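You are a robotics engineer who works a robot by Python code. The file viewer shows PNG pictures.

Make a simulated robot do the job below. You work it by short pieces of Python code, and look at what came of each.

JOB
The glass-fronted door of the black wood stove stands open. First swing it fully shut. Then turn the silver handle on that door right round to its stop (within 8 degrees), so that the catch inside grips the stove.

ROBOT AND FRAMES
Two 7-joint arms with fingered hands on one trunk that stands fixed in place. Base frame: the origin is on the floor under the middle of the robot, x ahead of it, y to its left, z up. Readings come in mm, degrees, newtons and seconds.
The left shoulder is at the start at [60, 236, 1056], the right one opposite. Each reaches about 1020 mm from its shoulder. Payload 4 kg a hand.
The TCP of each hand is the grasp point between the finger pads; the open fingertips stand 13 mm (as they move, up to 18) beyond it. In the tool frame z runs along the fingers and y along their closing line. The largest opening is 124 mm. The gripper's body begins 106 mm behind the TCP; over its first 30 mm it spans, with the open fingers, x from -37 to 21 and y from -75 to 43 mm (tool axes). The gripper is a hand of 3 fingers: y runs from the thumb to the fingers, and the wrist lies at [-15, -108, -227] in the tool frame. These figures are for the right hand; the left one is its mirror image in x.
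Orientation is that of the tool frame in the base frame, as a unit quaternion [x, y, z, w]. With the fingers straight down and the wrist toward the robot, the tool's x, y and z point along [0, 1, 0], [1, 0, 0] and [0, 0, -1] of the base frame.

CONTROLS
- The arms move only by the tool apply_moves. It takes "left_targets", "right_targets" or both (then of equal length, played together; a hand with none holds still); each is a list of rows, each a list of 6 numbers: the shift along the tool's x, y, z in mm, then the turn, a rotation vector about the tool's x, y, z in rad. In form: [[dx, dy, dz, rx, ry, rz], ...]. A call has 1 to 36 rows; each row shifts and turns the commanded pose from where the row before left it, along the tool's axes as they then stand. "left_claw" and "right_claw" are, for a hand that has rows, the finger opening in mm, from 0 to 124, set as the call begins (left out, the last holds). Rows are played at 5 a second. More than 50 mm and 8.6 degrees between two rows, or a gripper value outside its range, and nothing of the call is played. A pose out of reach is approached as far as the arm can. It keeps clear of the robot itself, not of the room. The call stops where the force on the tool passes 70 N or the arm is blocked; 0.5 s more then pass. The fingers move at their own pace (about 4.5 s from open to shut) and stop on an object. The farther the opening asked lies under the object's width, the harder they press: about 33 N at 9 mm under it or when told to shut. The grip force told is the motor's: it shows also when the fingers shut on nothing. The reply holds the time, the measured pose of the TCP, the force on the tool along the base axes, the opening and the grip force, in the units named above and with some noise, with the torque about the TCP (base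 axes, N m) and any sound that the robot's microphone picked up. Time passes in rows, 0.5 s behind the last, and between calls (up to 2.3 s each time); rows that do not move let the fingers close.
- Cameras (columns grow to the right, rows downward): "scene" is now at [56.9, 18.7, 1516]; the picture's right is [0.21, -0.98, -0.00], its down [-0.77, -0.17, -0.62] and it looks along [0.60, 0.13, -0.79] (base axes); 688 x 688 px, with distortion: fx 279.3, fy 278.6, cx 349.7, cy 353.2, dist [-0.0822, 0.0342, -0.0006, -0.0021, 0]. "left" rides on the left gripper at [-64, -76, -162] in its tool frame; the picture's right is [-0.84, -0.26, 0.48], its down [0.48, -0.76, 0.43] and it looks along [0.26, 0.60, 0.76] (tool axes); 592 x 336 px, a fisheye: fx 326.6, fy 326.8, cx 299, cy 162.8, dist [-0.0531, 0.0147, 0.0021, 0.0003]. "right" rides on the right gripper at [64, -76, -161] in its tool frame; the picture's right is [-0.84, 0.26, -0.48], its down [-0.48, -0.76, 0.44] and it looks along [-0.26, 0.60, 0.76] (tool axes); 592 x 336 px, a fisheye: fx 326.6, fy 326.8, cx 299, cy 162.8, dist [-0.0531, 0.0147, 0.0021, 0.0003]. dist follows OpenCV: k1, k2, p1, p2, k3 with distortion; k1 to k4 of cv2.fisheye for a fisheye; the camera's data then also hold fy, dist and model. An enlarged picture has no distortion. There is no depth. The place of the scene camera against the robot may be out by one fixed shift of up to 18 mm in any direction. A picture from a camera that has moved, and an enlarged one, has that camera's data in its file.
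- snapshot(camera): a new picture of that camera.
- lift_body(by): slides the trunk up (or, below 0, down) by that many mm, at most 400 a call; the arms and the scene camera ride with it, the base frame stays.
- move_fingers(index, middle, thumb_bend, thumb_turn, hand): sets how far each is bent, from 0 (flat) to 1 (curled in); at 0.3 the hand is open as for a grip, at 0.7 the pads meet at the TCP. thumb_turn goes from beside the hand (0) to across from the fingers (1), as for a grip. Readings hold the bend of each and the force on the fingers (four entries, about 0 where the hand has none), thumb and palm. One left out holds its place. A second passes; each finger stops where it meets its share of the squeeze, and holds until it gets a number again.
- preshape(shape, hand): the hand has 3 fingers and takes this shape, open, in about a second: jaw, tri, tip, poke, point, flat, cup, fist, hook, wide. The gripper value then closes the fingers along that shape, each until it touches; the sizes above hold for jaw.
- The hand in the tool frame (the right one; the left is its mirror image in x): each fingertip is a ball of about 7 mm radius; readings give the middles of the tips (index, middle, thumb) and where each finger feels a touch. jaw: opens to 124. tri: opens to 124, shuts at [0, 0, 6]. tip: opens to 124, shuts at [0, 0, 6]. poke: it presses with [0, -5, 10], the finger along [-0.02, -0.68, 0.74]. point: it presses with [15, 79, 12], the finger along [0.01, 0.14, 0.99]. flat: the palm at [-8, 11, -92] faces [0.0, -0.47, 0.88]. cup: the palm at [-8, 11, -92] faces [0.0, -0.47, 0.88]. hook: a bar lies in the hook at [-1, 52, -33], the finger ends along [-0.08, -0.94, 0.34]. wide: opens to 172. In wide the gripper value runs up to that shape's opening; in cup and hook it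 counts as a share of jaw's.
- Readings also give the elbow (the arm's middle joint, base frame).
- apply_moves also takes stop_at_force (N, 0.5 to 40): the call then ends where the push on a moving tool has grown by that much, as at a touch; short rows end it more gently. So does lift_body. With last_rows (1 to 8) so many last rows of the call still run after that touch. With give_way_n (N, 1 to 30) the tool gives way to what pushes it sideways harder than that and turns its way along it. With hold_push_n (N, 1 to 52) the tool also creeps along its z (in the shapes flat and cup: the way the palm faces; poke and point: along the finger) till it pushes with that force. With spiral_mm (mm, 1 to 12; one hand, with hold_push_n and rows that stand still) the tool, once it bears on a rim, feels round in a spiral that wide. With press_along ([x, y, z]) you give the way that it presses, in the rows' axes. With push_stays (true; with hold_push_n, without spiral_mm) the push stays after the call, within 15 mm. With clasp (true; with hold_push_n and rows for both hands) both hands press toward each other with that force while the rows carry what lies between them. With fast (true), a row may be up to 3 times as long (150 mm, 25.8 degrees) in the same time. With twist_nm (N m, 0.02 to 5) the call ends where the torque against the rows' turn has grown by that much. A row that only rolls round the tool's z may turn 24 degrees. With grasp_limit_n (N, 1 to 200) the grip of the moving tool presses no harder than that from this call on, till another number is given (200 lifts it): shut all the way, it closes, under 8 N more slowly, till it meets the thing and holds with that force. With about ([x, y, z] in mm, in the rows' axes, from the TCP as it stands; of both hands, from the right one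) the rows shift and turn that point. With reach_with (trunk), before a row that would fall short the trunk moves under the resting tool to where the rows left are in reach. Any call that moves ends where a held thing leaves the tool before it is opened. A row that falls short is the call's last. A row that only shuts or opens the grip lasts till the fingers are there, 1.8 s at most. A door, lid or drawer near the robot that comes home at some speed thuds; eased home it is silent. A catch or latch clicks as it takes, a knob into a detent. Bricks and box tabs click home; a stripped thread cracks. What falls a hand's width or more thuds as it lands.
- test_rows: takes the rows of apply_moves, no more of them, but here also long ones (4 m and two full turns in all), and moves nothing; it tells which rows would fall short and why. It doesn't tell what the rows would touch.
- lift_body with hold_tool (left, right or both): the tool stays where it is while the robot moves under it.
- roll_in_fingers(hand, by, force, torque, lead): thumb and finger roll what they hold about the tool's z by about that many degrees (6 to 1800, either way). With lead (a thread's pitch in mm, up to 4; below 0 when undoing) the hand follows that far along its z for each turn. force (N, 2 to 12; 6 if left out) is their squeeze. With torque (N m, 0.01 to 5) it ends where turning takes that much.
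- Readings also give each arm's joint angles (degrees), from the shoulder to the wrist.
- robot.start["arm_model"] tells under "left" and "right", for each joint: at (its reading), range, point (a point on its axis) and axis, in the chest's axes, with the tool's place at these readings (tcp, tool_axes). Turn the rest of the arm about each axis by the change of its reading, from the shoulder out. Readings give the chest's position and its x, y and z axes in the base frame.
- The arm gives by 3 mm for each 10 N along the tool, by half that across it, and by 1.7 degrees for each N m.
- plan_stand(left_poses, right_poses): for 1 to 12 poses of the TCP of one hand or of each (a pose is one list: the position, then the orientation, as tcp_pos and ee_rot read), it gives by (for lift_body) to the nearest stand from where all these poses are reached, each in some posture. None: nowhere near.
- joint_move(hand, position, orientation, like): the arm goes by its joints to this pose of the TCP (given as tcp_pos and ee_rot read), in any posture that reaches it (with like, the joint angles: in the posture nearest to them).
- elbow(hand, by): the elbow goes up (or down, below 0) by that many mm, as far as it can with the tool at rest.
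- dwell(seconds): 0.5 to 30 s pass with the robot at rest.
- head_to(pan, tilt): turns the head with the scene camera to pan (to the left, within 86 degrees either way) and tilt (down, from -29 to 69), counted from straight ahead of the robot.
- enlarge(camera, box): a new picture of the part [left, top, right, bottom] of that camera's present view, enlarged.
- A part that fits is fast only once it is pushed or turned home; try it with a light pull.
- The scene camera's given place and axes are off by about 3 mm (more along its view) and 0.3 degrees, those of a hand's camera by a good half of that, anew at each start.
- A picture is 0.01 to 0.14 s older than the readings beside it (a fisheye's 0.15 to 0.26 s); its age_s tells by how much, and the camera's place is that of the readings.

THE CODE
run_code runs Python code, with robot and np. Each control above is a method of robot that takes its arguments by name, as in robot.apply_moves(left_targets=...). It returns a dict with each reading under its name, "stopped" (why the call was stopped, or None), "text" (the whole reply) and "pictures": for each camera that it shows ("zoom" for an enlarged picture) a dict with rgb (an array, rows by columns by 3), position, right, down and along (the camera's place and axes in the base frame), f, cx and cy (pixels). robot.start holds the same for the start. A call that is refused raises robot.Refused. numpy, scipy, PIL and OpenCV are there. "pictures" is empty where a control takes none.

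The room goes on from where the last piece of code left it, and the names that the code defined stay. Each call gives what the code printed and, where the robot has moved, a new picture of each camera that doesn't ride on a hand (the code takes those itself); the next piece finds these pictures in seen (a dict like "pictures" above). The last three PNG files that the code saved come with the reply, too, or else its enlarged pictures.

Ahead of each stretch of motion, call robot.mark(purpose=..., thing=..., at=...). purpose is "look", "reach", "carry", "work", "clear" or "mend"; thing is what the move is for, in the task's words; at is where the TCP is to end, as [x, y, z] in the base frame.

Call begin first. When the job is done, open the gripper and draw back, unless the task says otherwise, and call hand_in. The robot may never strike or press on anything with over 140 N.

Request:
begin()

```text
The code runs in /workdir/runs/start0.
clock: 0.0
left_tcp_pos: [491.4, 329.4, 921.6]
left_ee_rot: [0.707, 0.707, 0.0, 0.001]
left_ft_force: [-0.5, 0.2, -0.3]
left_torque: [-0.02, 0.01, 0.03]
left_grip_width: 123.7
left_gripper_force: 0.1
left_shape: jaw
left_bend: [0.3, 0.3, 0.3, 0.98]
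left_finger forces: [0.1, 0.0, 0.1, 0.0, 0.0, 0.1]
left_fingertips: [[-7.7, 68.8, 4.5], [9.0, 69.0, 4.2], [-0.5, -68.4, 2.4]]
left_joint angles: [-41.1, 7.7, -56.0, 137.4, 32.2, -3.0, -51.8]
left_elbow: [138.1, 344.2, 1431.4]
right_tcp_pos: [625.8, -234.7, 870.4]
right_ee_rot: [0.707, 0.707, 0.001, 0.0]
right_ft_force: [-0.1, 0.2, -0.6]
right_torque: [-0.02, 0.0, -0.01]
right_grip_width: 123.6
right_gripper_force: 0.1
right_shape: jaw
right_bend: [0.3, 0.3, 0.3, 0.98]
right_finger forces: [0.0, 0.1, 0.1, 0.0, 0.0, 0.0]
right_fingertips: [[7.6, 69.0, 5.1], [-8.9, 68.6, 5.5], [0.6, -69.7, 1.9]]
right_joint angles: [-27.8, 32.0, -33.7, 118.9, 19.1, -4.2, -22.2]
right_elbow: [279.8, -261.4, 1388.7]
trunk travel left (down, up): [-419.0, 171.0]
chest position: [2.0, 1.4, 1056.4]
chest axes: [[1.0, 0.0, -0.0017], [0.0, 1.0, -0.0003], [0.0017, 0.0003, 1.0]]
head pan, tilt: [12.2, 51.9]
at 0 s; pictures: scene
```

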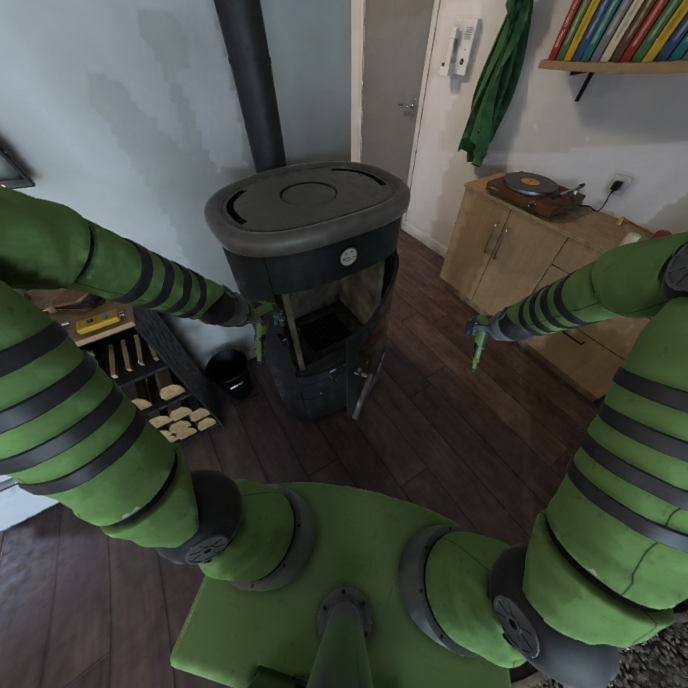

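```python
from PIL import Image
import cv2, json
print(robot.start.keys())
print(json.dumps(robot.start['arm_model'],default=str)[:4000])
def save(p,name,scale=1):
    im=Image.fromarray(np.asarray(p['rgb']).astype('uint8'))
    if scale!=1: im=im.resize((int(im.width*scale),int(im.height*scale)),Image.LANCZOS)
    im.save(name)
s0=robot.start['pictures']['scene']
print({k:v for k,v in s0.items() if k!='rgb'})
r=robot.enlarge(camera='scene',box=[240,230,440,430]); z1=r['pictures']['zoom']; print({k:v for k,v in z1.items() if k!='rgb'}, z1['rgb'].shape)
save(z1,'z1.png')
l0=robot.snapshot(camera='left')['pictures']['left']; save(l0,'l0.png',2)
r0=robot.snapshot(camera='right')['pictures']['right']; save(r0,'r0.png',2)
print({k:v for k,v in l0.items() if k!='rgb'})
```

```text
dict_keys(['stopped', 'text', 'clock', 'left_tcp_pos', 'left_ee_rot', 'left_ft_force', 'left_torque', 'left_grip_width', 'left_gripper_force', 'left_shape', 'left_bend', 'left_finger forces', 'left_fingertips', 'left_joint angles', 'left_elbow', 'right_tcp_pos', 'right_ee_rot', 'right_ft_force', 'right_torque', 'right_grip_width', 'right_gripper_force', 'right_shape', 'right_bend', 'right_finger forces', 'right_fingertips', 'right_joint angles', 'right_elbow', 'trunk travel left (down, up)', 'chest position', 'chest axes', 'head pan, tilt', 'pictures', 'arm_model'])
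{"left": {"at": [-41.09, 7.71, -56.04, 137.43, 32.16, -2.97, -51.82], "range": [[-129.0, 129.0], [-84.0, 118.0], [-147.0, 147.0], [2.0, 147.0], [-164.0, 164.0], [-115.0, 115.0], [-172.0, 172.0]], "point": [[58.5, 176.3, -161.2], [58.2, 235.3, 0.5], [70.1, 265.9, 115.1], [135.6, 345.9, 376.5], [234.7, 354.3, 300.5], [380.7, 344.1, 94.7], [423.0, 344.1, 38.9]], "axis": [[-0.0016, 0.3426, 0.9395], [0.6577, 0.708, -0.2571], [-0.0995, -0.2566, -0.9614], [-0.2519, 0.9412, -0.2252], [-0.5779, 0.0404, 0.8151], [-0.6264, 0.6183, -0.4747], [-0.6042, -0.0003, 0.7969]], "slides": [false, false, false, false, false, false, false], "tcp": [489.0, 329.1, -131.7], "tool_axes": [[-0.0001, 1.0, 0.0004], [1.0, 0.0001, 0.003], [0.003, 0.0004, -1.0]]}, "right": {"at": [-27.78, 32.02, -33.67, 118.89, 19.14, -4.23, -22.16], "range": [[-129.0, 129.0], [-84.0, 118.0], [-147.0, 147.0], [2.0, 147.0], [-164.0, 164.0], [-115.0, 115.0], [-172.0, 172.0]], "point": [[58.5, -176.9, -161.3], [58.2, -235.9, 0.3], [114.0, -242.9, 105.5], [278.8, -259.3, 332.6], [376.7, -258.0, 254.6], [515.1, -251.0, 43.4], [557.3, -251.0, -12.4]], "axis": [[0.0016, 0.3432, -0.9393], [-0.4666, 0.831, 0.3028], [0.4676, -0.0589, 0.882], [0.028, 0.9983, 0.0518], [0.5477, 0.028, -0.8363], [0.3007, 0.9261, 0.228], [0.6038, 0.0002, -0.7972]], "slides": [false, false, false, false, false, false, false], "tcp": [623.2, -235.8, -183.0], "tool_axes": [[0.0, 1.0, 0.0003], [1.0, 0.0, 0.0024], [0.0024, 0.0003, -1.0]]}}
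{'position': array([  56.9,   18.7, 1516. ]), 'right': array([ 2.105e-01, -9.776e-01, -1.000e-04]), 'down': array([-0.7704, -0.1659, -0.6157]), 'along': array([ 0.6019,  0.1297, -0.788 ]), 'f': 279.3, 'cx': 349.7, 'cy': 353.2, 'fy': 278.6, 'dist': array([-0.0822,  0.0342, -0.0006, -0.0021,  0.    ]), 'model': 'radial', 'age_s': 0.036}
{'position': array([  56.9,   18.7, 1516. ]), 'right': array([ 2.105e-01, -9.776e-01, -1.000e-04]), 'down': array([-0.7704, -0.1659, -0.6157]), 'along': array([ 0.6019,  0.1297, -0.788 ]), 'f': 938.8, 'cx': 376.6, 'cy': 424.6, 'age_s': 0.036} (688, 688, 3)
{'position': array([ 417.4,  265. , 1082.4]), 'right': array([-0.2572, -0.8376, -0.482 ]), 'down': array([-0.76  ,  0.4834, -0.4344]), 'along': array([ 0.5968,  0.2545, -0.7609]), 'f': 326.6, 'cx': 299.0, 'cy': 162.8, 'fy': 326.8, 'dist': array([-0.0531,  0.0147,  0.0021,  0.0003]), 'model': 'fisheye', 'age_s': 0.202}
at 0 s; pictures: z1.png, l0.png, r0.png
```

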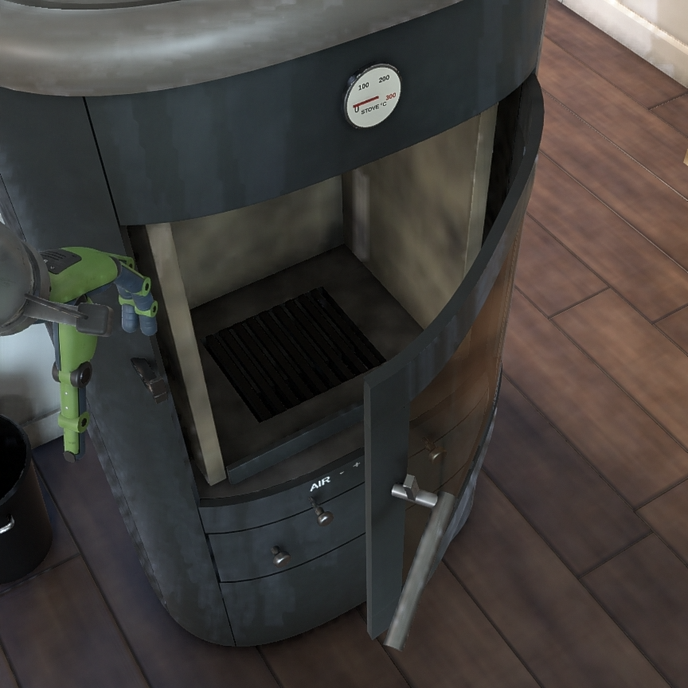

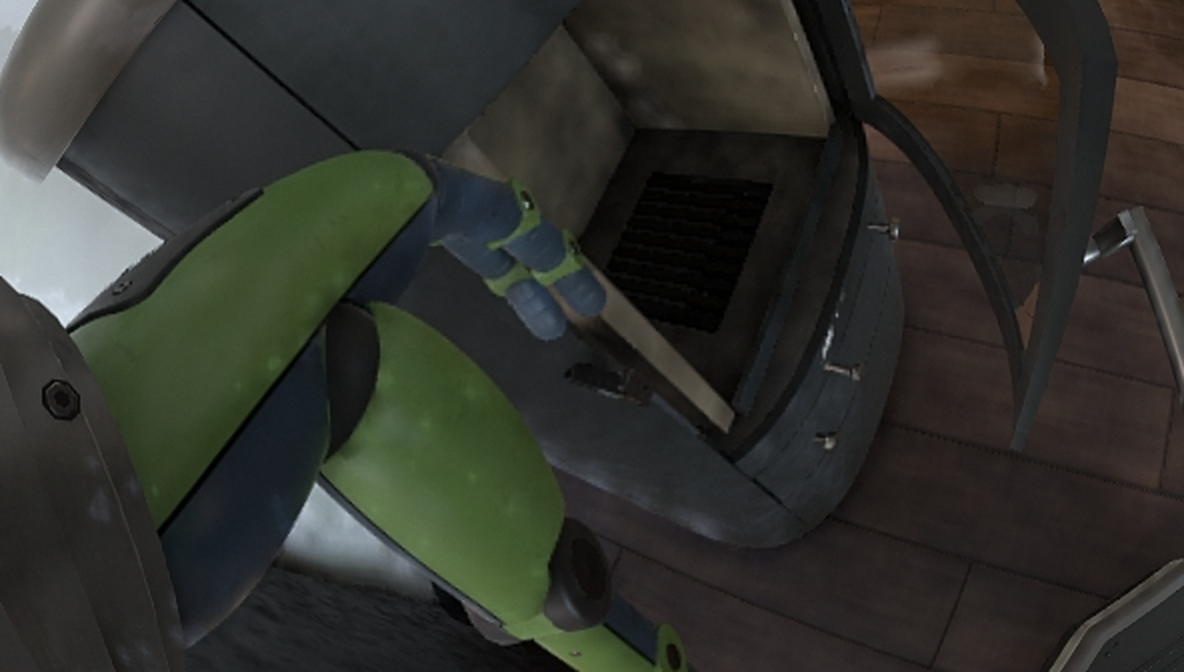

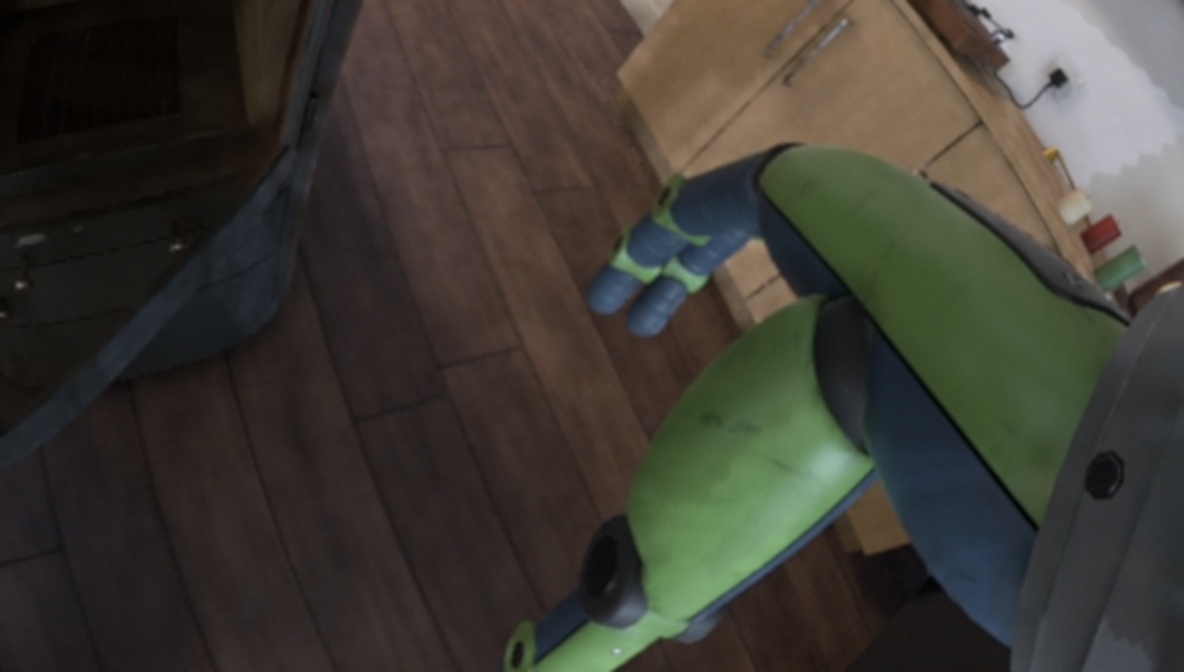

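```python
def gam(p,name,g=0.6,scale=1):
    a=(255*(np.asarray(p['rgb'])/255.0)**g).astype('uint8')
    im=Image.fromarray(a)
    if scale!=1: im=im.resize((int(im.width*scale),int(im.height*scale)),Image.LANCZOS)
    im.save(name)
z2=robot.enlarge(camera='scene',box=[325,345,405,425])['pictures']['zoom']; gam(z2,'z2.png',0.7,1.5)
z3=robot.enlarge(camera='left',box=[442,60,592,240])['pictures']['zoom']; gam(z3,'z3.png',0.7,1.5)
z4=robot.enlarge(camera='scene',box=[255,300,335,380])['pictures']['zoom']; gam(z4,'z4.png',0.6,1.5)
for z in (z2,z3,z4): print({k:v for k,v in z.items() if k!='rgb'}, z['rgb'].shape)
```

```text
{'position': array([  56.9,   18.7, 1516. ]), 'right': array([ 2.105e-01, -9.776e-01, -1.000e-04]), 'down': array([-0.7704, -0.1659, -0.6157]), 'along': array([ 0.6019,  0.1297, -0.788 ]), 'f': 2375.6, 'cx': 211.6, 'cy': 69.7, 'age_s': 0.036} (688, 688, 3)
{'position': array([ 417.4,  265. , 1082.4]), 'right': array([-0.2572, -0.8376, -0.482 ]), 'down': array([-0.76  ,  0.4834, -0.4344]), 'along': array([ 0.5968,  0.2545, -0.7609]), 'f': 622.6, 'cx': -295.1, 'cy': 337.8, 'age_s': 0.202} (592, 592, 3)
{'position': array([  56.9,   18.7, 1516. ]), 'right': array([ 2.105e-01, -9.776e-01, -1.000e-04]), 'down': array([-0.7704, -0.1659, -0.6157]), 'along': array([ 0.6019,  0.1297, -0.788 ]), 'f': 2373.0, 'cx': 812.5, 'cy': 457.6, 'age_s': 0.036} (688, 688, 3)
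at 0 s; pictures: z2.png, z3.png, z4.png
```

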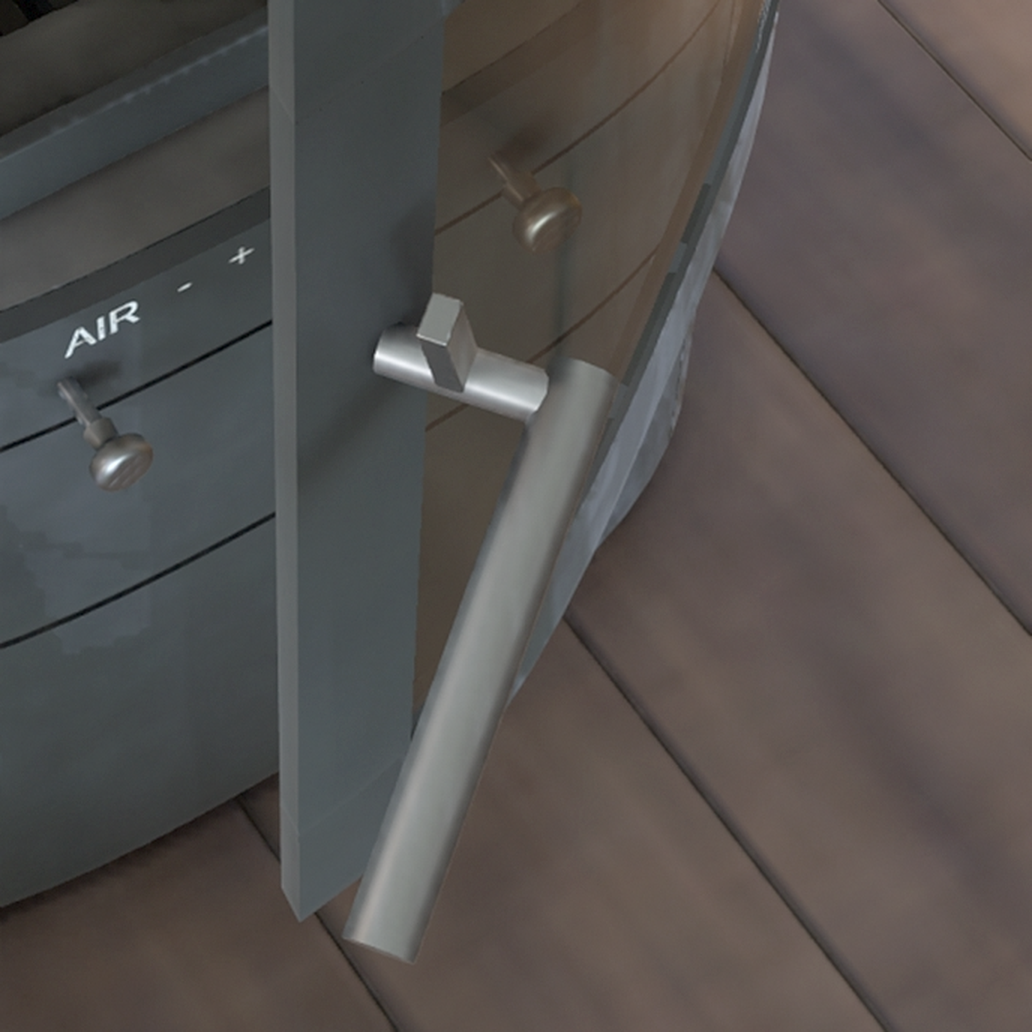

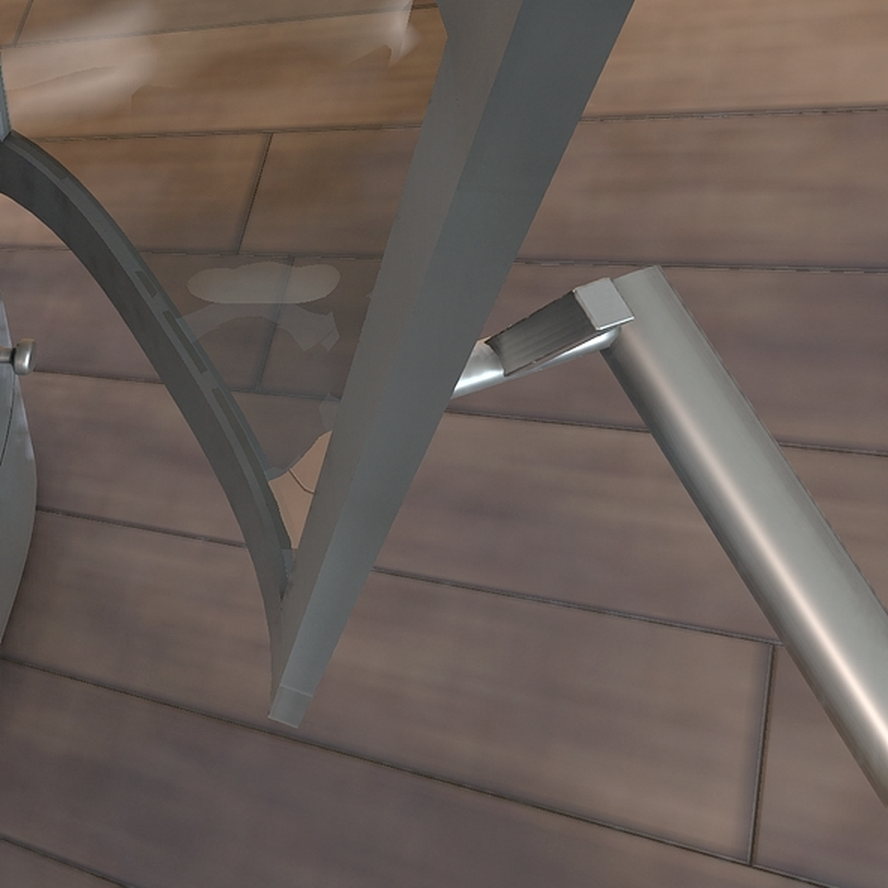

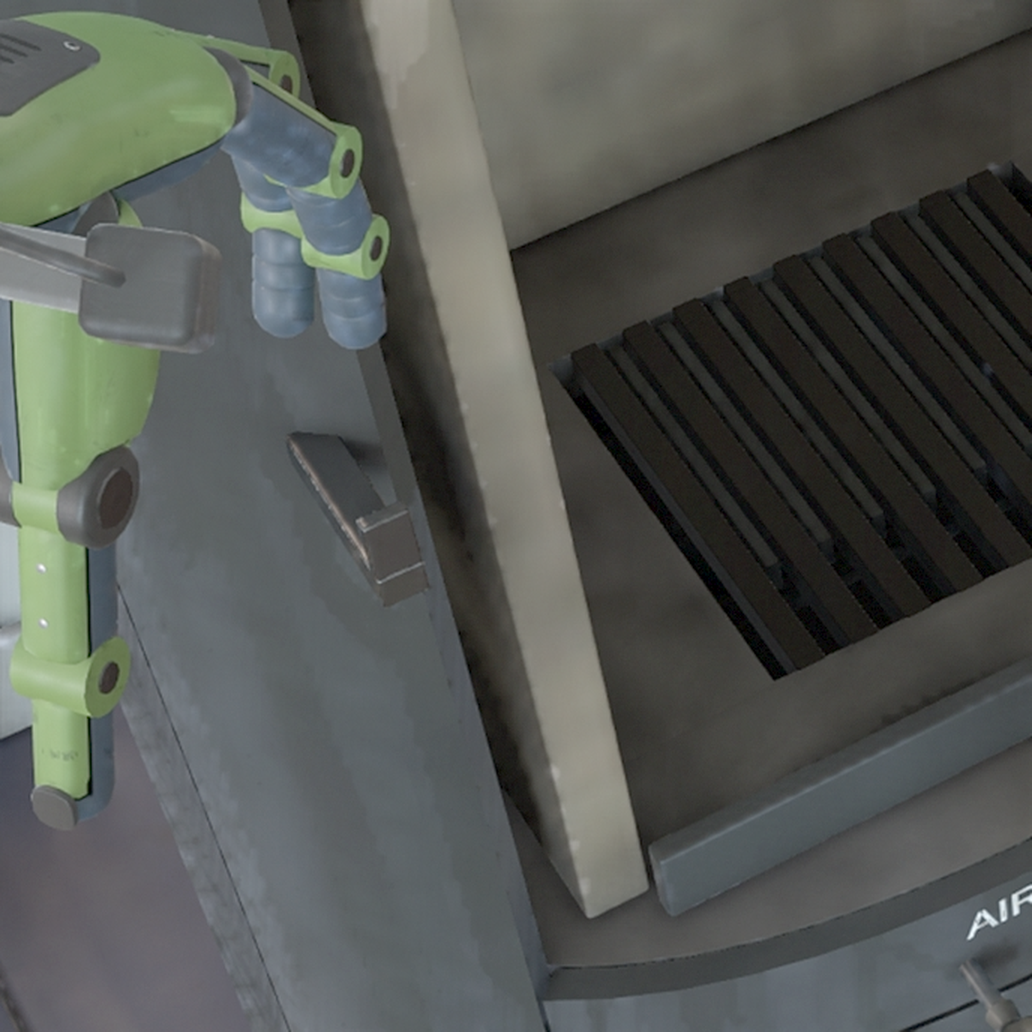

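```python
np.set_printoptions(precision=1,suppress=True)
def ray(p,u,v,s=1):
    u=(u+0.5)/s-0.5; v=(v+0.5)/s-0.5
    fy=p.get('fy',p['f'])
    K=np.array([[p['f'],0,p['cx']],[0,fy,p['cy']],[0,0,1.]])
    if p.get('model')=='fisheye':
        x,y=cv2.fisheye.undistortPoints(np.array([[[u,v]]],float),K,np.array(p['dist'],float)).ravel()
    elif p.get('model')=='radial':
        x,y=cv2.undistortPoints(np.array([[[u,v]]],float),K,np.array(p['dist'],float)).ravel()
    else: x,y=(u-p['cx'])/p['f'],(v-p['cy'])/fy
    d=x*np.array(p['right'])+y*np.array(p['down'])+np.array(p['along'])
    return np.array(p['position'],float),d/np.linalg.norm(d)
def proj(p,X,s=1):
    X=np.atleast_2d(X)-np.array(p['position'])
    c=np.stack([X@p['right'],X@p['down'],X@p['along']],1)
    fy=p.get('fy',p['f'])
    K=np.array([[p['f'],0,p['cx']],[0,fy,p['cy']],[0,0,1.]])
    if p.get('model')=='fisheye':
        uv=cv2.fisheye.projectPoints(c[None],np.zeros(3),np.zeros(3),K,np.array(p['dist'],float))[0][0]
    elif p.get('model')=='radial':
        uv=cv2.projectPoints(c,np.zeros(3),np.zeros(3),K,np.array(p['dist'],float))[0][:,0]
    else: uv=np.stack([c[:,0]/c[:,2]*p['f']+p['cx'],c[:,1]/c[:,2]*fy+p['cy']],1)
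    return (uv+0.5)*s-0.5
def tri(*rays):
    A=np.zeros((3,3));b=np.zeros(3)
    for o,d in rays:
        M=np.eye(3)-np.outer(d,d);A+=M;b+=M@o
    X=np.linalg.solve(A,b)
    return X,[round(float(np.linalg.norm(np.cross(X-o,d))),1) for o,d in rays]
def atz(r,z):
    o,d=r; return o+d*(z-o[2])/d[2]
print('tongue top',tri(ray(z2,439,319,1.5),ray(z3,603,303,1.5)))
print('door bottom free corner outer',tri(ray(z2,301,921,1.5),ray(z3,298,728,1.5)))
print('door bottom free corner inner',tri(ray(z2,281,887,1.5),ray(z3,269,718,1.5)))
print('lever hub end',tri(ray(z2,582,374,1.5),ray(z3,628,282,1.5)))
print('spindle root',tri(ray(z2,385,350,1.5),ray(z3,435,380,1.5)))
print('knob R',tri(ray(z2,548,220,1.5),ray(z3,26,357,1.5),ray(r0,178,241,2)))
print('knob air',tri(ray(z2,121,461,1.5),ray(l0,855,372,2),ray(r0,22,281,2)))
z5=robot.enlarge(camera='left',box=[255,150,375,250])['pictures']['zoom']; gam(z5,'z5.png',0.6,1.5)
z6=robot.enlarge(camera='left',box=[380,0,592,200])['pictures']['zoom']; gam(z6,'z6.png',0.6,1.5)
z7=robot.enlarge(camera='right',box=[0,0,240,240])['pictures']['zoom']; gam(z7,'z7.png',0.55,1.5)
```

```text
tongue top (array([524.2,  92.4, 823.2]), [4.6, 4.6])
door bottom free corner outer (array([518.9, 125.4, 500.2]), [2.5, 2.5])
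door bottom free corner inner (array([527.7, 133.6, 502.2]), [2.4, 2.4])
lever hub end (array([541.9,  59.1, 784.2]), [4.8, 4.8])
spindle root (array([540. , 107.8, 783.6]), [4.0, 4.0])
knob R (array([837.5,  96.5, 435.1]), [8.6, 9.3, 2.9])
knob air (array([703.5, 226.8, 433.9]), [7.3, 4.3, 3.7])
at 0 s; pictures: z5.png, z6.png, z7.png
```

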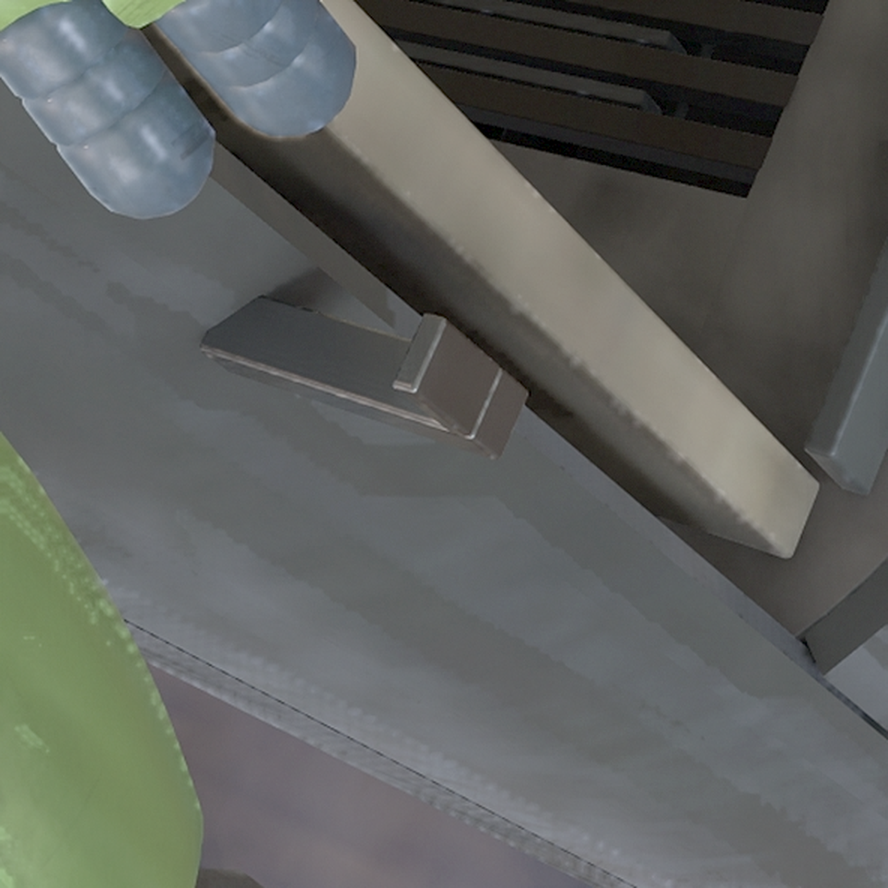

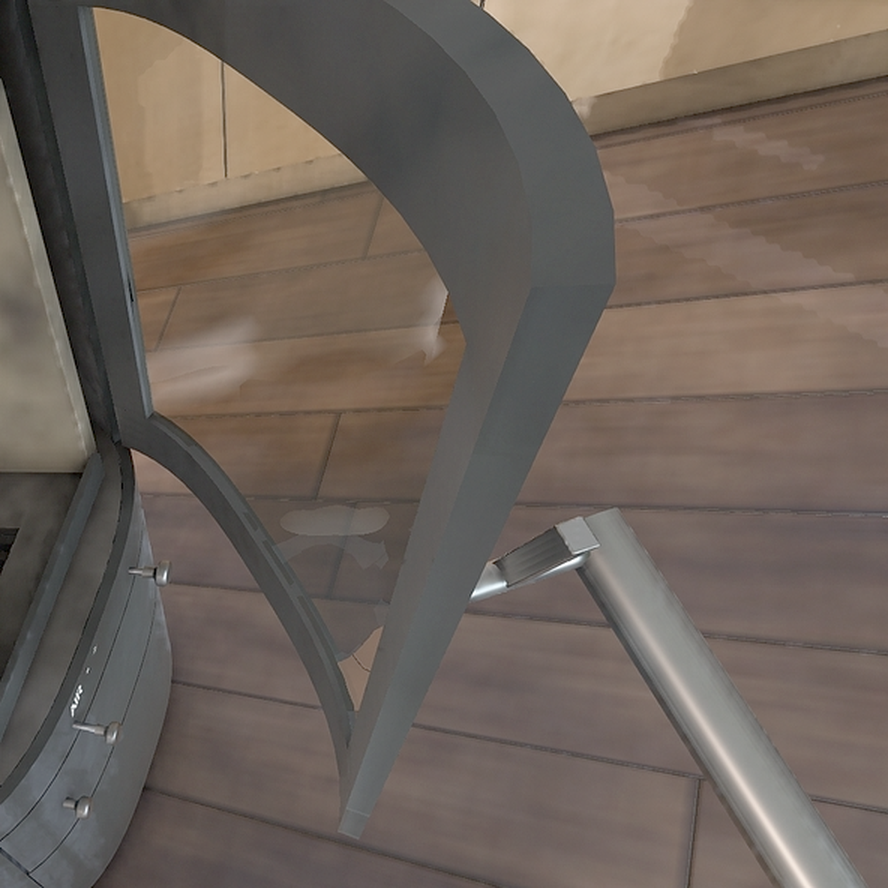

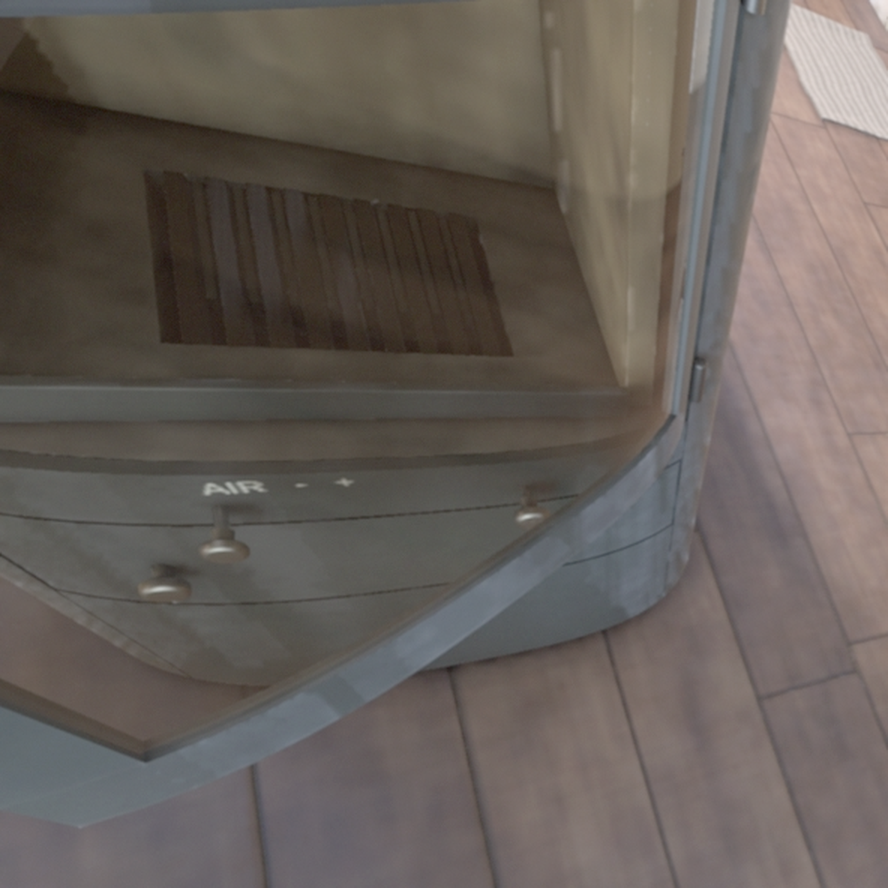

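```python
z8=robot.enlarge(camera='scene',box=[445,305,515,375])['pictures']['zoom']; 
from scipy.spatial.transform import Rotation as Rot
st=robot.start
def tips(st,h):
    R=Rot.from_quat(st[h+'_ee_rot']); return np.array(st[h+'_tcp_pos'])+R.apply(np.array(st[h+'_fingertips']))
print(proj(z4,tips(st,'left'),1.5)); print(proj(z8,tips(st,'right'),1.5))
gam(z8,'z8.png',0.6,1.5)
z9=robot.enlarge(camera='left',box=[290,50,480,240])['pictures']['zoom']; gam(z9,'z9.png',0.55,2)
z10=robot.enlarge(camera='scene',box=[280,290,400,410])['pictures']['zoom']; gam(z10,'z10.png',0.55,2)
```

```text
[[387.4 383.5]
 [318.5 370.7]
 [117.8 852.2]]
[[342.2 480.2]
 [418.3 494.6]
 [418.2 984.6]]
at 0 s; pictures: z8.png, z9.png, z10.png
```

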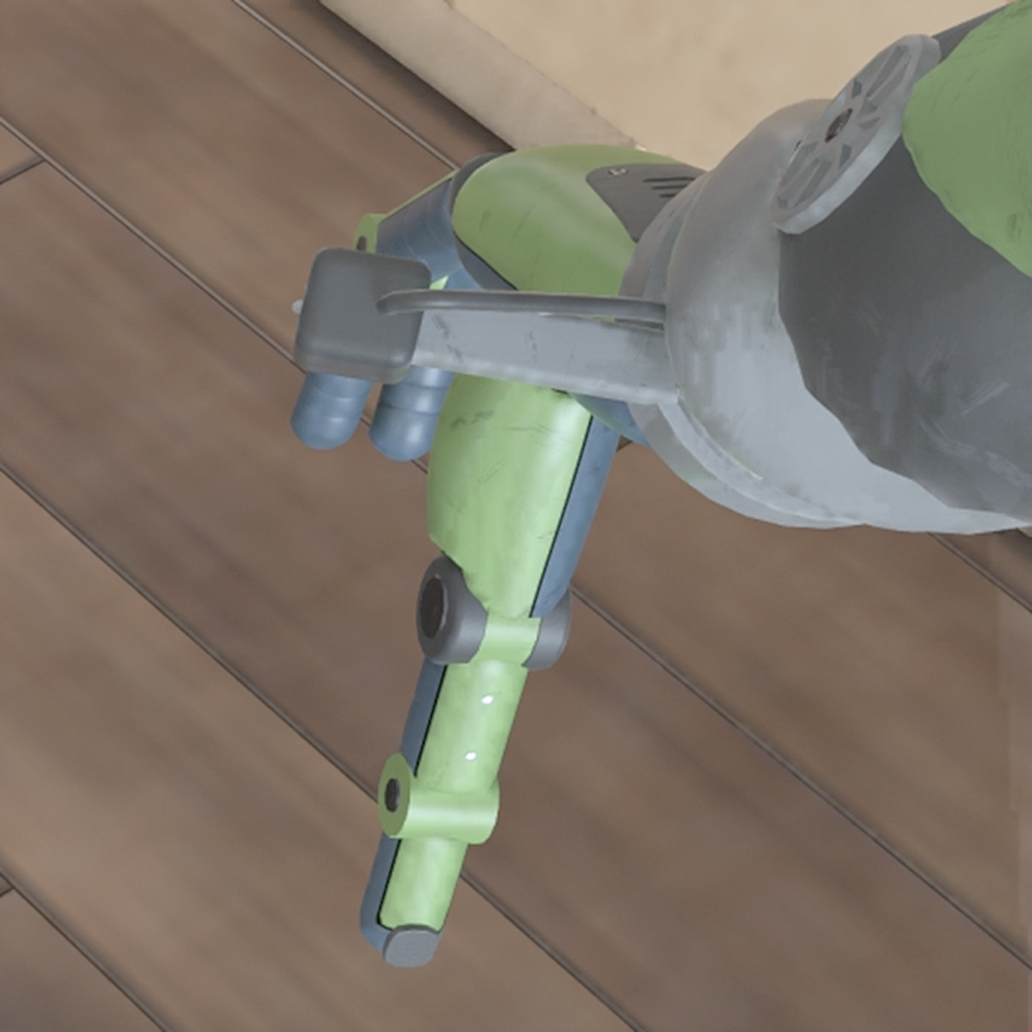

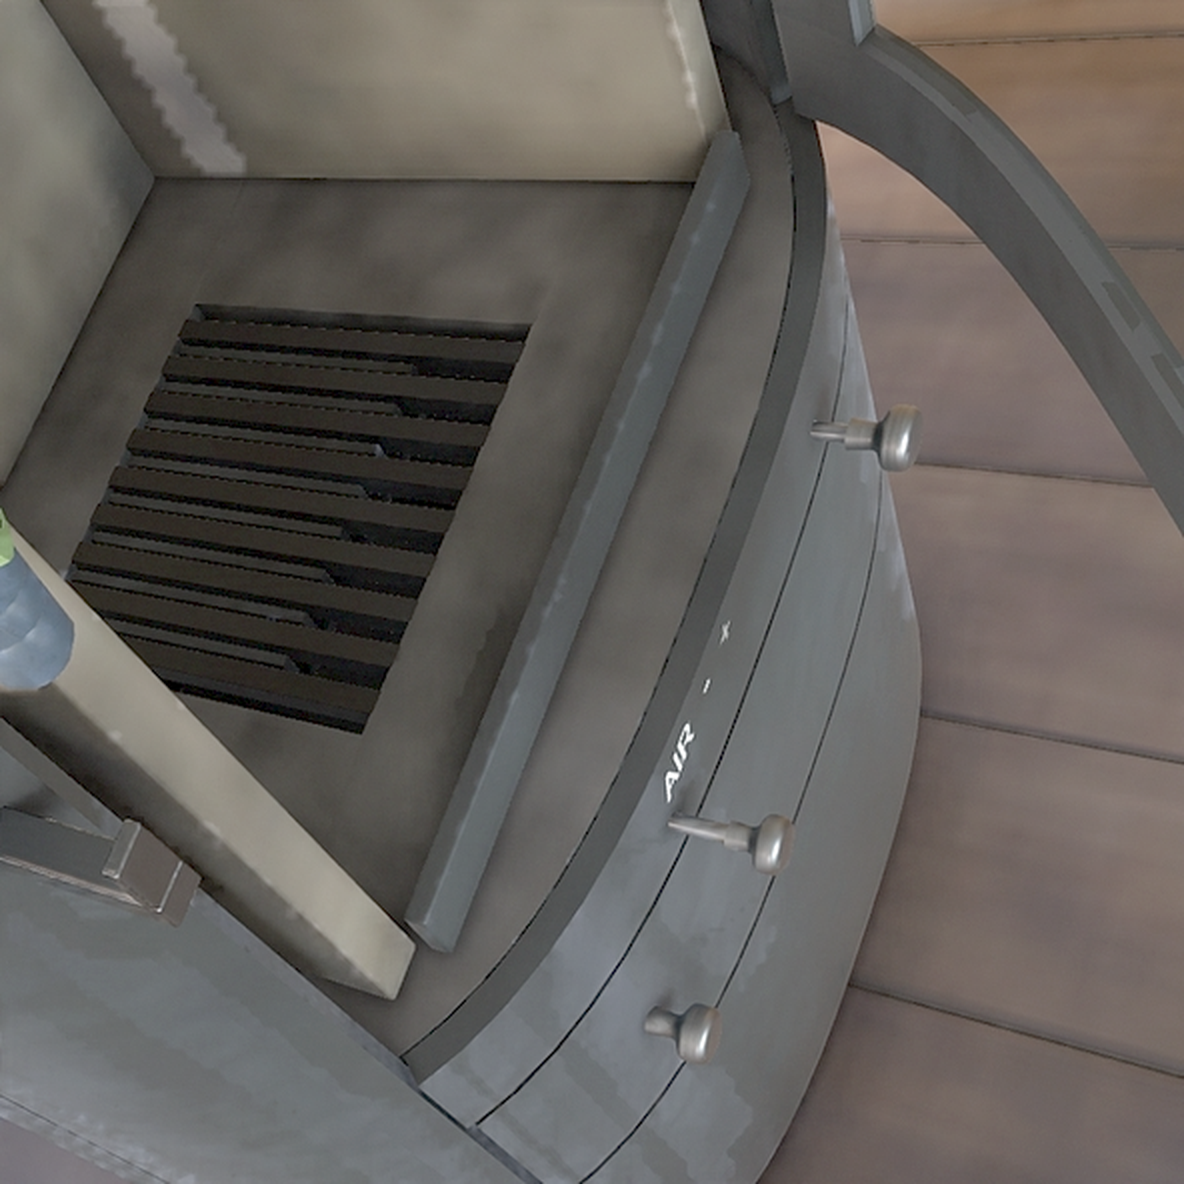

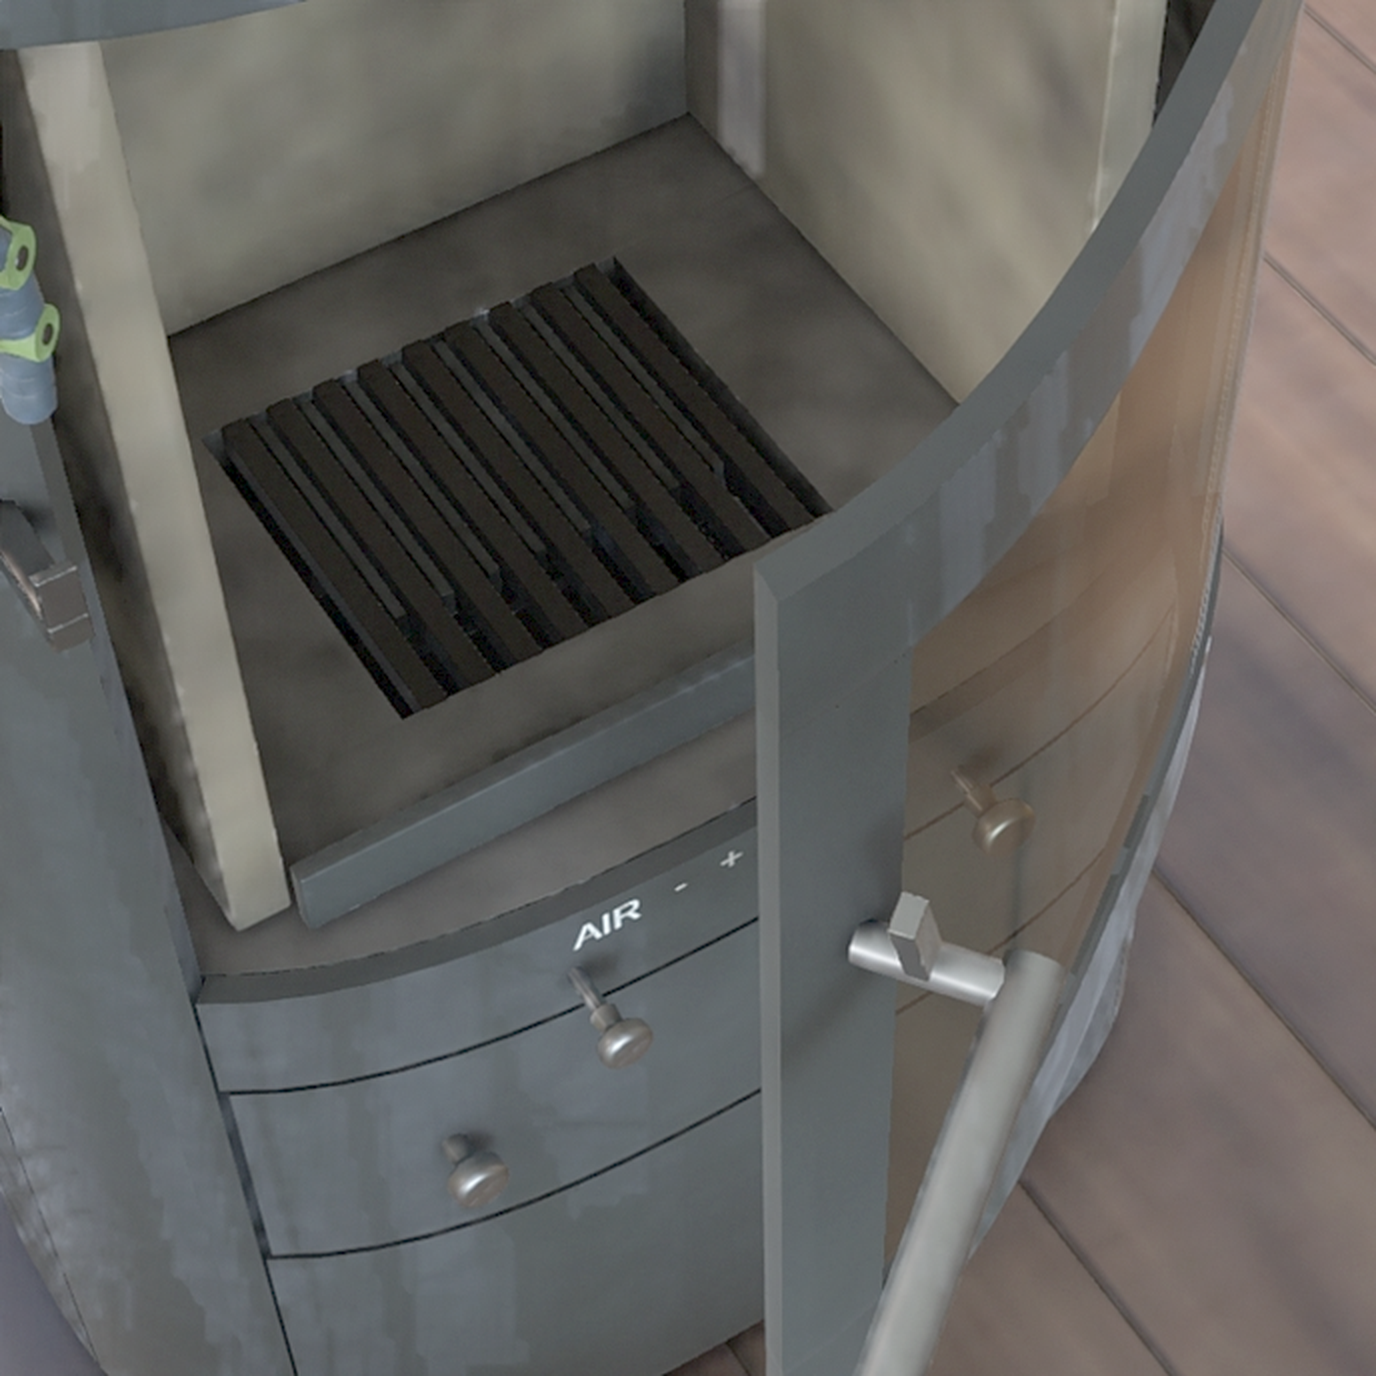

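```python
from scipy.optimize import least_squares
P={'z1':(z1,'S',1),'z2':(z2,'S',1.5),'z4':(z4,'S',1.5),'z8':(z8,'S',1.5),'z10':(z10,'S',2),
   'z3':(z3,'L',1.5),'z5':(z5,'L',1.5),'z6':(z6,'L',1.5),'z9':(z9,'L',2),'z7':(z7,'R',1.5)}
obs={
 'tongue':[('z2',439,319),('z3',603,303)],
 'door_bo':[('z2',301,921),('z3',298,728)],
 'door_bi':[('z2',281,887),('z3',269,718)],
 'door_to':[('z10',778,601),('z6',615,284)],
 'door_ti':[('z10',755,567),('z6',532,286)],
 'knobR':[('z10',1003,825),('z9',899,438),('z7',531,515)],
 'knobA':[('z10',625,1043),('z9',773,844),('z7',225,551)],
 'knobL':[('z10',479,1178),('z9',699,1034),('z7',165,589)],
 'plus':[('z10',731,858),('z9',726,632),('z7',344,482)],
 'minus':[('z10',681,888),('z9',707,686),('z7',301,485)],
 'gFL':[('z10',404,718),('z9',361,733),('z7',161,342)],
 'gBR':[('z10',614,257),('z9',196,304),('z7',478,220)],
 'gFR':[('z9',532,324),('z7',513,356)],
 'gBL':[('z10',203,438),('z7',144,170)],
 'boxBR':[('z10',689,112),('z9',155,177),('z7',555,189)],
 'sillL':[('z10',198,1003),('z9',419,1086)],
 'keepTL':[('z4',362,528),('z5',414,390)],
 'keepTR':[('z4',407,509),('z5',445,319)],
 'keepBL':[('z4',384,606),('z5',496,458)],
 'keepBR':[('z4',428,587),('z5',528,395)],
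 'keepRootL':[('z4',290,436),('z5',202,346)],
 'brickL':[('z10',238,931),('z9',394,999)],
 'brickL2':[('z10',290,903),('z9',415,945)],
}
known=[('z4',tips(st,'left')[0],355,318),('z4',tips(st,'left')[1],283,305),('z8',tips(st,'right')[0],324,415),('z8',tips(st,'right')[1],402,428)]
def adj(p,c):
    q=dict(p); R=Rot.from_rotvec(c[3:]); q['position']=np.array(p['position'])+c[:3]
    for k in('right','down','along'): q[k]=R.apply(np.array(p[k]))
    return q
names=list(obs)
X0=np.array([tri(*[ray(P[k][0],u,v,P[k][2]) for k,u,v in obs[n]])[0] for n in names])
def unpack(x): return {'S':x[:6],'L':x[6:12],'R':x[12:18]},x[18:].reshape(-1,3)
def res(x):
    C,X=unpack(x); Q={k:adj(v[0],C[v[1]]) for k,v in P.items()}; r=[]
    for n,Xi in zip(names,X):
        for k,u,v in obs[n]:
            r+=list((proj(Q[k],Xi,P[k][2])[0]-[u,v])/(Q[k]['f']*P[k][2])/0.0012)
    for k,Xi,u,v in known: r+=list((proj(Q[k],Xi,P[k][2])[0]-[u,v])/(Q[k]['f']*P[k][2])/0.0015)
    r+=list(C['S'][:3]/10)+list(C['S'][3:]/0.004)
    for c in 'LR': r+=list(C[c][:3]/1.6)+list(C[c][3:]/0.003)
    return np.array(r)
sol=least_squares(res,np.r_[np.zeros(18),X0.ravel()],x_scale='jac',loss='soft_l1')
C,X=unpack(sol.x); print(sol.cost,{k:(v[:3],np.degrees(v[3:]).round(2).tolist()) for k,v in C.items()})
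PT=dict(zip(names,X))
for n in names: print(n,PT[n])
print(np.abs(sol.fun).max())
Q={k:adj(v[0],C[v[1]]) for k,v in P.items()}
```

```text
5.696193507225358 {'S': (array([-1.9, -7.1, -9.8]), [-0.1, 0.37, 0.04]), 'L': (array([-0.8,  0.4,  0.4]), [0.02, -0.13, 0.07]), 'R': (array([-0.2, -0.7, -0.7]), [-0.06, 0.04, -0.17])}
tongue [526.9  83.8 805. ]
door_bo [524.6 118.2 460.2]
door_bi [534.3 126.7 461.2]
door_to [525.2 118.2 928. ]
door_ti [535.8 126.  928.1]
knobR [840.3  93.6 419.1]
knobA [702.9 223.1 417. ]
knobL [679.9 285.3 323.7]
plus [781.1 196.7 444.8]
minus [764.1 213.9 443.4]
gFL [813.5 344.6 457.7]
gBR [1103.6  326.9  451.2]
gFR [965.2 193.1 457.2]
gBL [946.6 477.6 456.7]
boxBR [1205.4  315.3  456.1]
sillL [660.3 382.2 458.9]
keepTL [607.6 365.2 778.1]
keepTR [618.4 357.1 775.4]
keepBL [610.9 367.3 740.5]
keepBR [618.4 357.5 741.8]
keepRootL [654.7 410.3 751.8]
brickL [697.2 378.  457.2]
brickL2 [712.4 361.  460.3]
1.5981020809610507
at 0 s; pictures: none, as the robot has not moved
```

```python
def R_(k,u,v): return ray(Q[k],u,v,P[k][2])
a=np.array([1,-1,0])/2**.5; n=np.array([-1,-1,0])/2**.5; up=np.array([0,0,1.])
c0=(PT['gFL']+PT['gFR'])/2
def sc(X): return np.array([(X-c0)@a,(X-c0)@n,X[2]])
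for z in (490,500,510,520,530,540): X=atz(R_('z7',698,381),z); print('lower hinge',X,sc(X))
for z in (840,850,860,870): X=atz(R_('z7',753,10),z); print('upper hinge',X,sc(X))
print('hub end',tri(R_('z2',584,372),R_('z3',628,282)))
for z in (760,765,770,775):
    A=atz(R_('z2',584,372),z);B=atz(R_('z2',379,948),z); S0=atz(R_('z2',385,350),z); S1=atz(R_('z2',538,396),z)
    print(z,'lever',A,B,np.linalg.norm(A-B),np.degrees(np.arctan2(*(B-A)[[1,0]])),'spindle',S0,S1,np.degrees(np.arctan2(*(S1-S0)[[1,0]])))
# lever axis from silhouettes
def plane(k,p1,p2):
    o,d1=R_(k,*p1);_,d2=R_(k,*p2);m=np.cross(d1,d2);return o,m/np.linalg.norm(m)
o1,m1=plane('z2',(526,430),(344,936)); _,m2=plane('z2',(614,380),(415,961))
o2,m3=plane('z3',(603,353),(886,800)); _,m4=plane('z3',(661,267),(886,609))
ms=(m1+m2);ms/=np.linalg.norm(ms); ml=(m3+m4); ml/=np.linalg.norm(ml)
dl=np.cross(ms,ml); dl/=np.linalg.norm(dl); print('dir',dl.round(3).tolist())
def hitp(r,o,m): return r[0]+r[1]*((o-r[0])@m)/(r[1]@m)
A=hitp(R_('z2',582,372),o2,ml);B=hitp(R_('z2',379,948),o2,ml);print(A,B,np.linalg.norm(A-B),'radius',(A-o1)@m1,(A-o1)@m2,(B-o1)@m1,(B-o1)@m2,(A-o2)@m3,(B-o2)@m3)
for k in PT: print(k,sc(PT[k]))
z11=robot.enlarge(camera='right',box=[120,0,210,90])['pictures']['zoom']; gam(z11,'z11.png',0.55,1.5)
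z12=robot.enlarge(camera='scene',box=[190,140,430,380])['pictures']['zoom']; gam(z12,'z12.png',0.6,1.5)
```

```text
lower hinge [1032.5   46.9  490. ] [258.1  55.8 490. ]
lower hinge [1023.6   42.8  500. ] [254.7  64.9 500. ]
lower hinge [1014.7   38.8  510. ] [251.3  74.  510. ]
lower hinge [1005.8   34.8  520. ] [247.8  83.2 520. ]
lower hinge [996.9  30.8 530. ] [244.4  92.3 530. ]
lower hinge [988.   26.7 540. ] [240.9 101.4 540. ]
upper hinge [999.8  31.  840. ] [246.2  90.1 840. ]
upper hinge [976.4  20.5 850. ] [237.2 114.1 850. ]
upper hinge [953.1   9.9 860. ] [228.1 138.  860. ]
upper hinge [929.7  -0.6 870. ] [219. 162. 870.]
hub end (array([545. ,  49.8, 765.7]), [0.1, 0.1])
760 lever [548.9  50.  760. ] [387.4  69.2 760. ] 162.56830113996938 173.22557734496274 spindle [544.8 100.  760. ] [539.4  60.  760. ] -97.70022740780458
765 lever [545.5  49.8 765. ] [385.2  68.8 765. ] 161.47894479470068 173.22557734496274 spindle [541.5  99.4 765. ] [536.2  59.7 765. ] -97.70022740780448
770 lever [542.2  49.5 770. ] [383.   68.4 770. ] 160.389588449432 173.22557734496274 spindle [538.2  98.8 770. ] [532.9  59.4 770. ] -97.70022740780453
775 lever [538.9  49.3 775. ] [380.7  68.1 775. ] 159.3002321041632 173.22557734496274 spindle [535.   98.2 775. ] [529.7  59.1 775. ] -97.70022740780475
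dir [-0.925, 0.151, -0.35]
[547.   50.4 762.7] [409.3  73.  710.9] 148.828165364003 radius -8.204502237708924 8.14153490663581 -8.784418965000578 9.071786033510437 -9.174600833896559 -8.803303104787675
tongue [-125.5  387.1  805. ]
door_bo [-151.4  364.4  460.2]
door_bi [-150.5  351.6  461.2]
door_to [-151.  364.  928.]
door_ti [-149.   351.   928.1]
knobR [ 89.2 158.6 419.1]
knobA [-99.5 164.2 417. ]
knobL [-159.8  136.4  323.7]
plus [-25.6 127.6 444.8]
minus [-49.7 127.4 443.4]
gFL [-107.2    0.1  457.7]
gBR [ 110.4 -192.6  451.2]
gFR [107.2  -0.1 457.2]
gBL [-107.2 -188.1  456.7]
boxBR [ 190.7 -256.3  456.1]
sillL [-242.1   81.8  458.9]
keepTL [-267.4  131.1  778.1]
keepTR [-254.   129.2  775.4]
keepBL [-266.6  127.3  740.5]
keepBR [-254.4  128.9  741.8]
keepRootL [-266.    65.9  751.8]
brickL [-213.    58.7  457.2]
brickL2 [-190.3   59.9  460.3]
at 0 s; pictures: z11.png, z12.png
```

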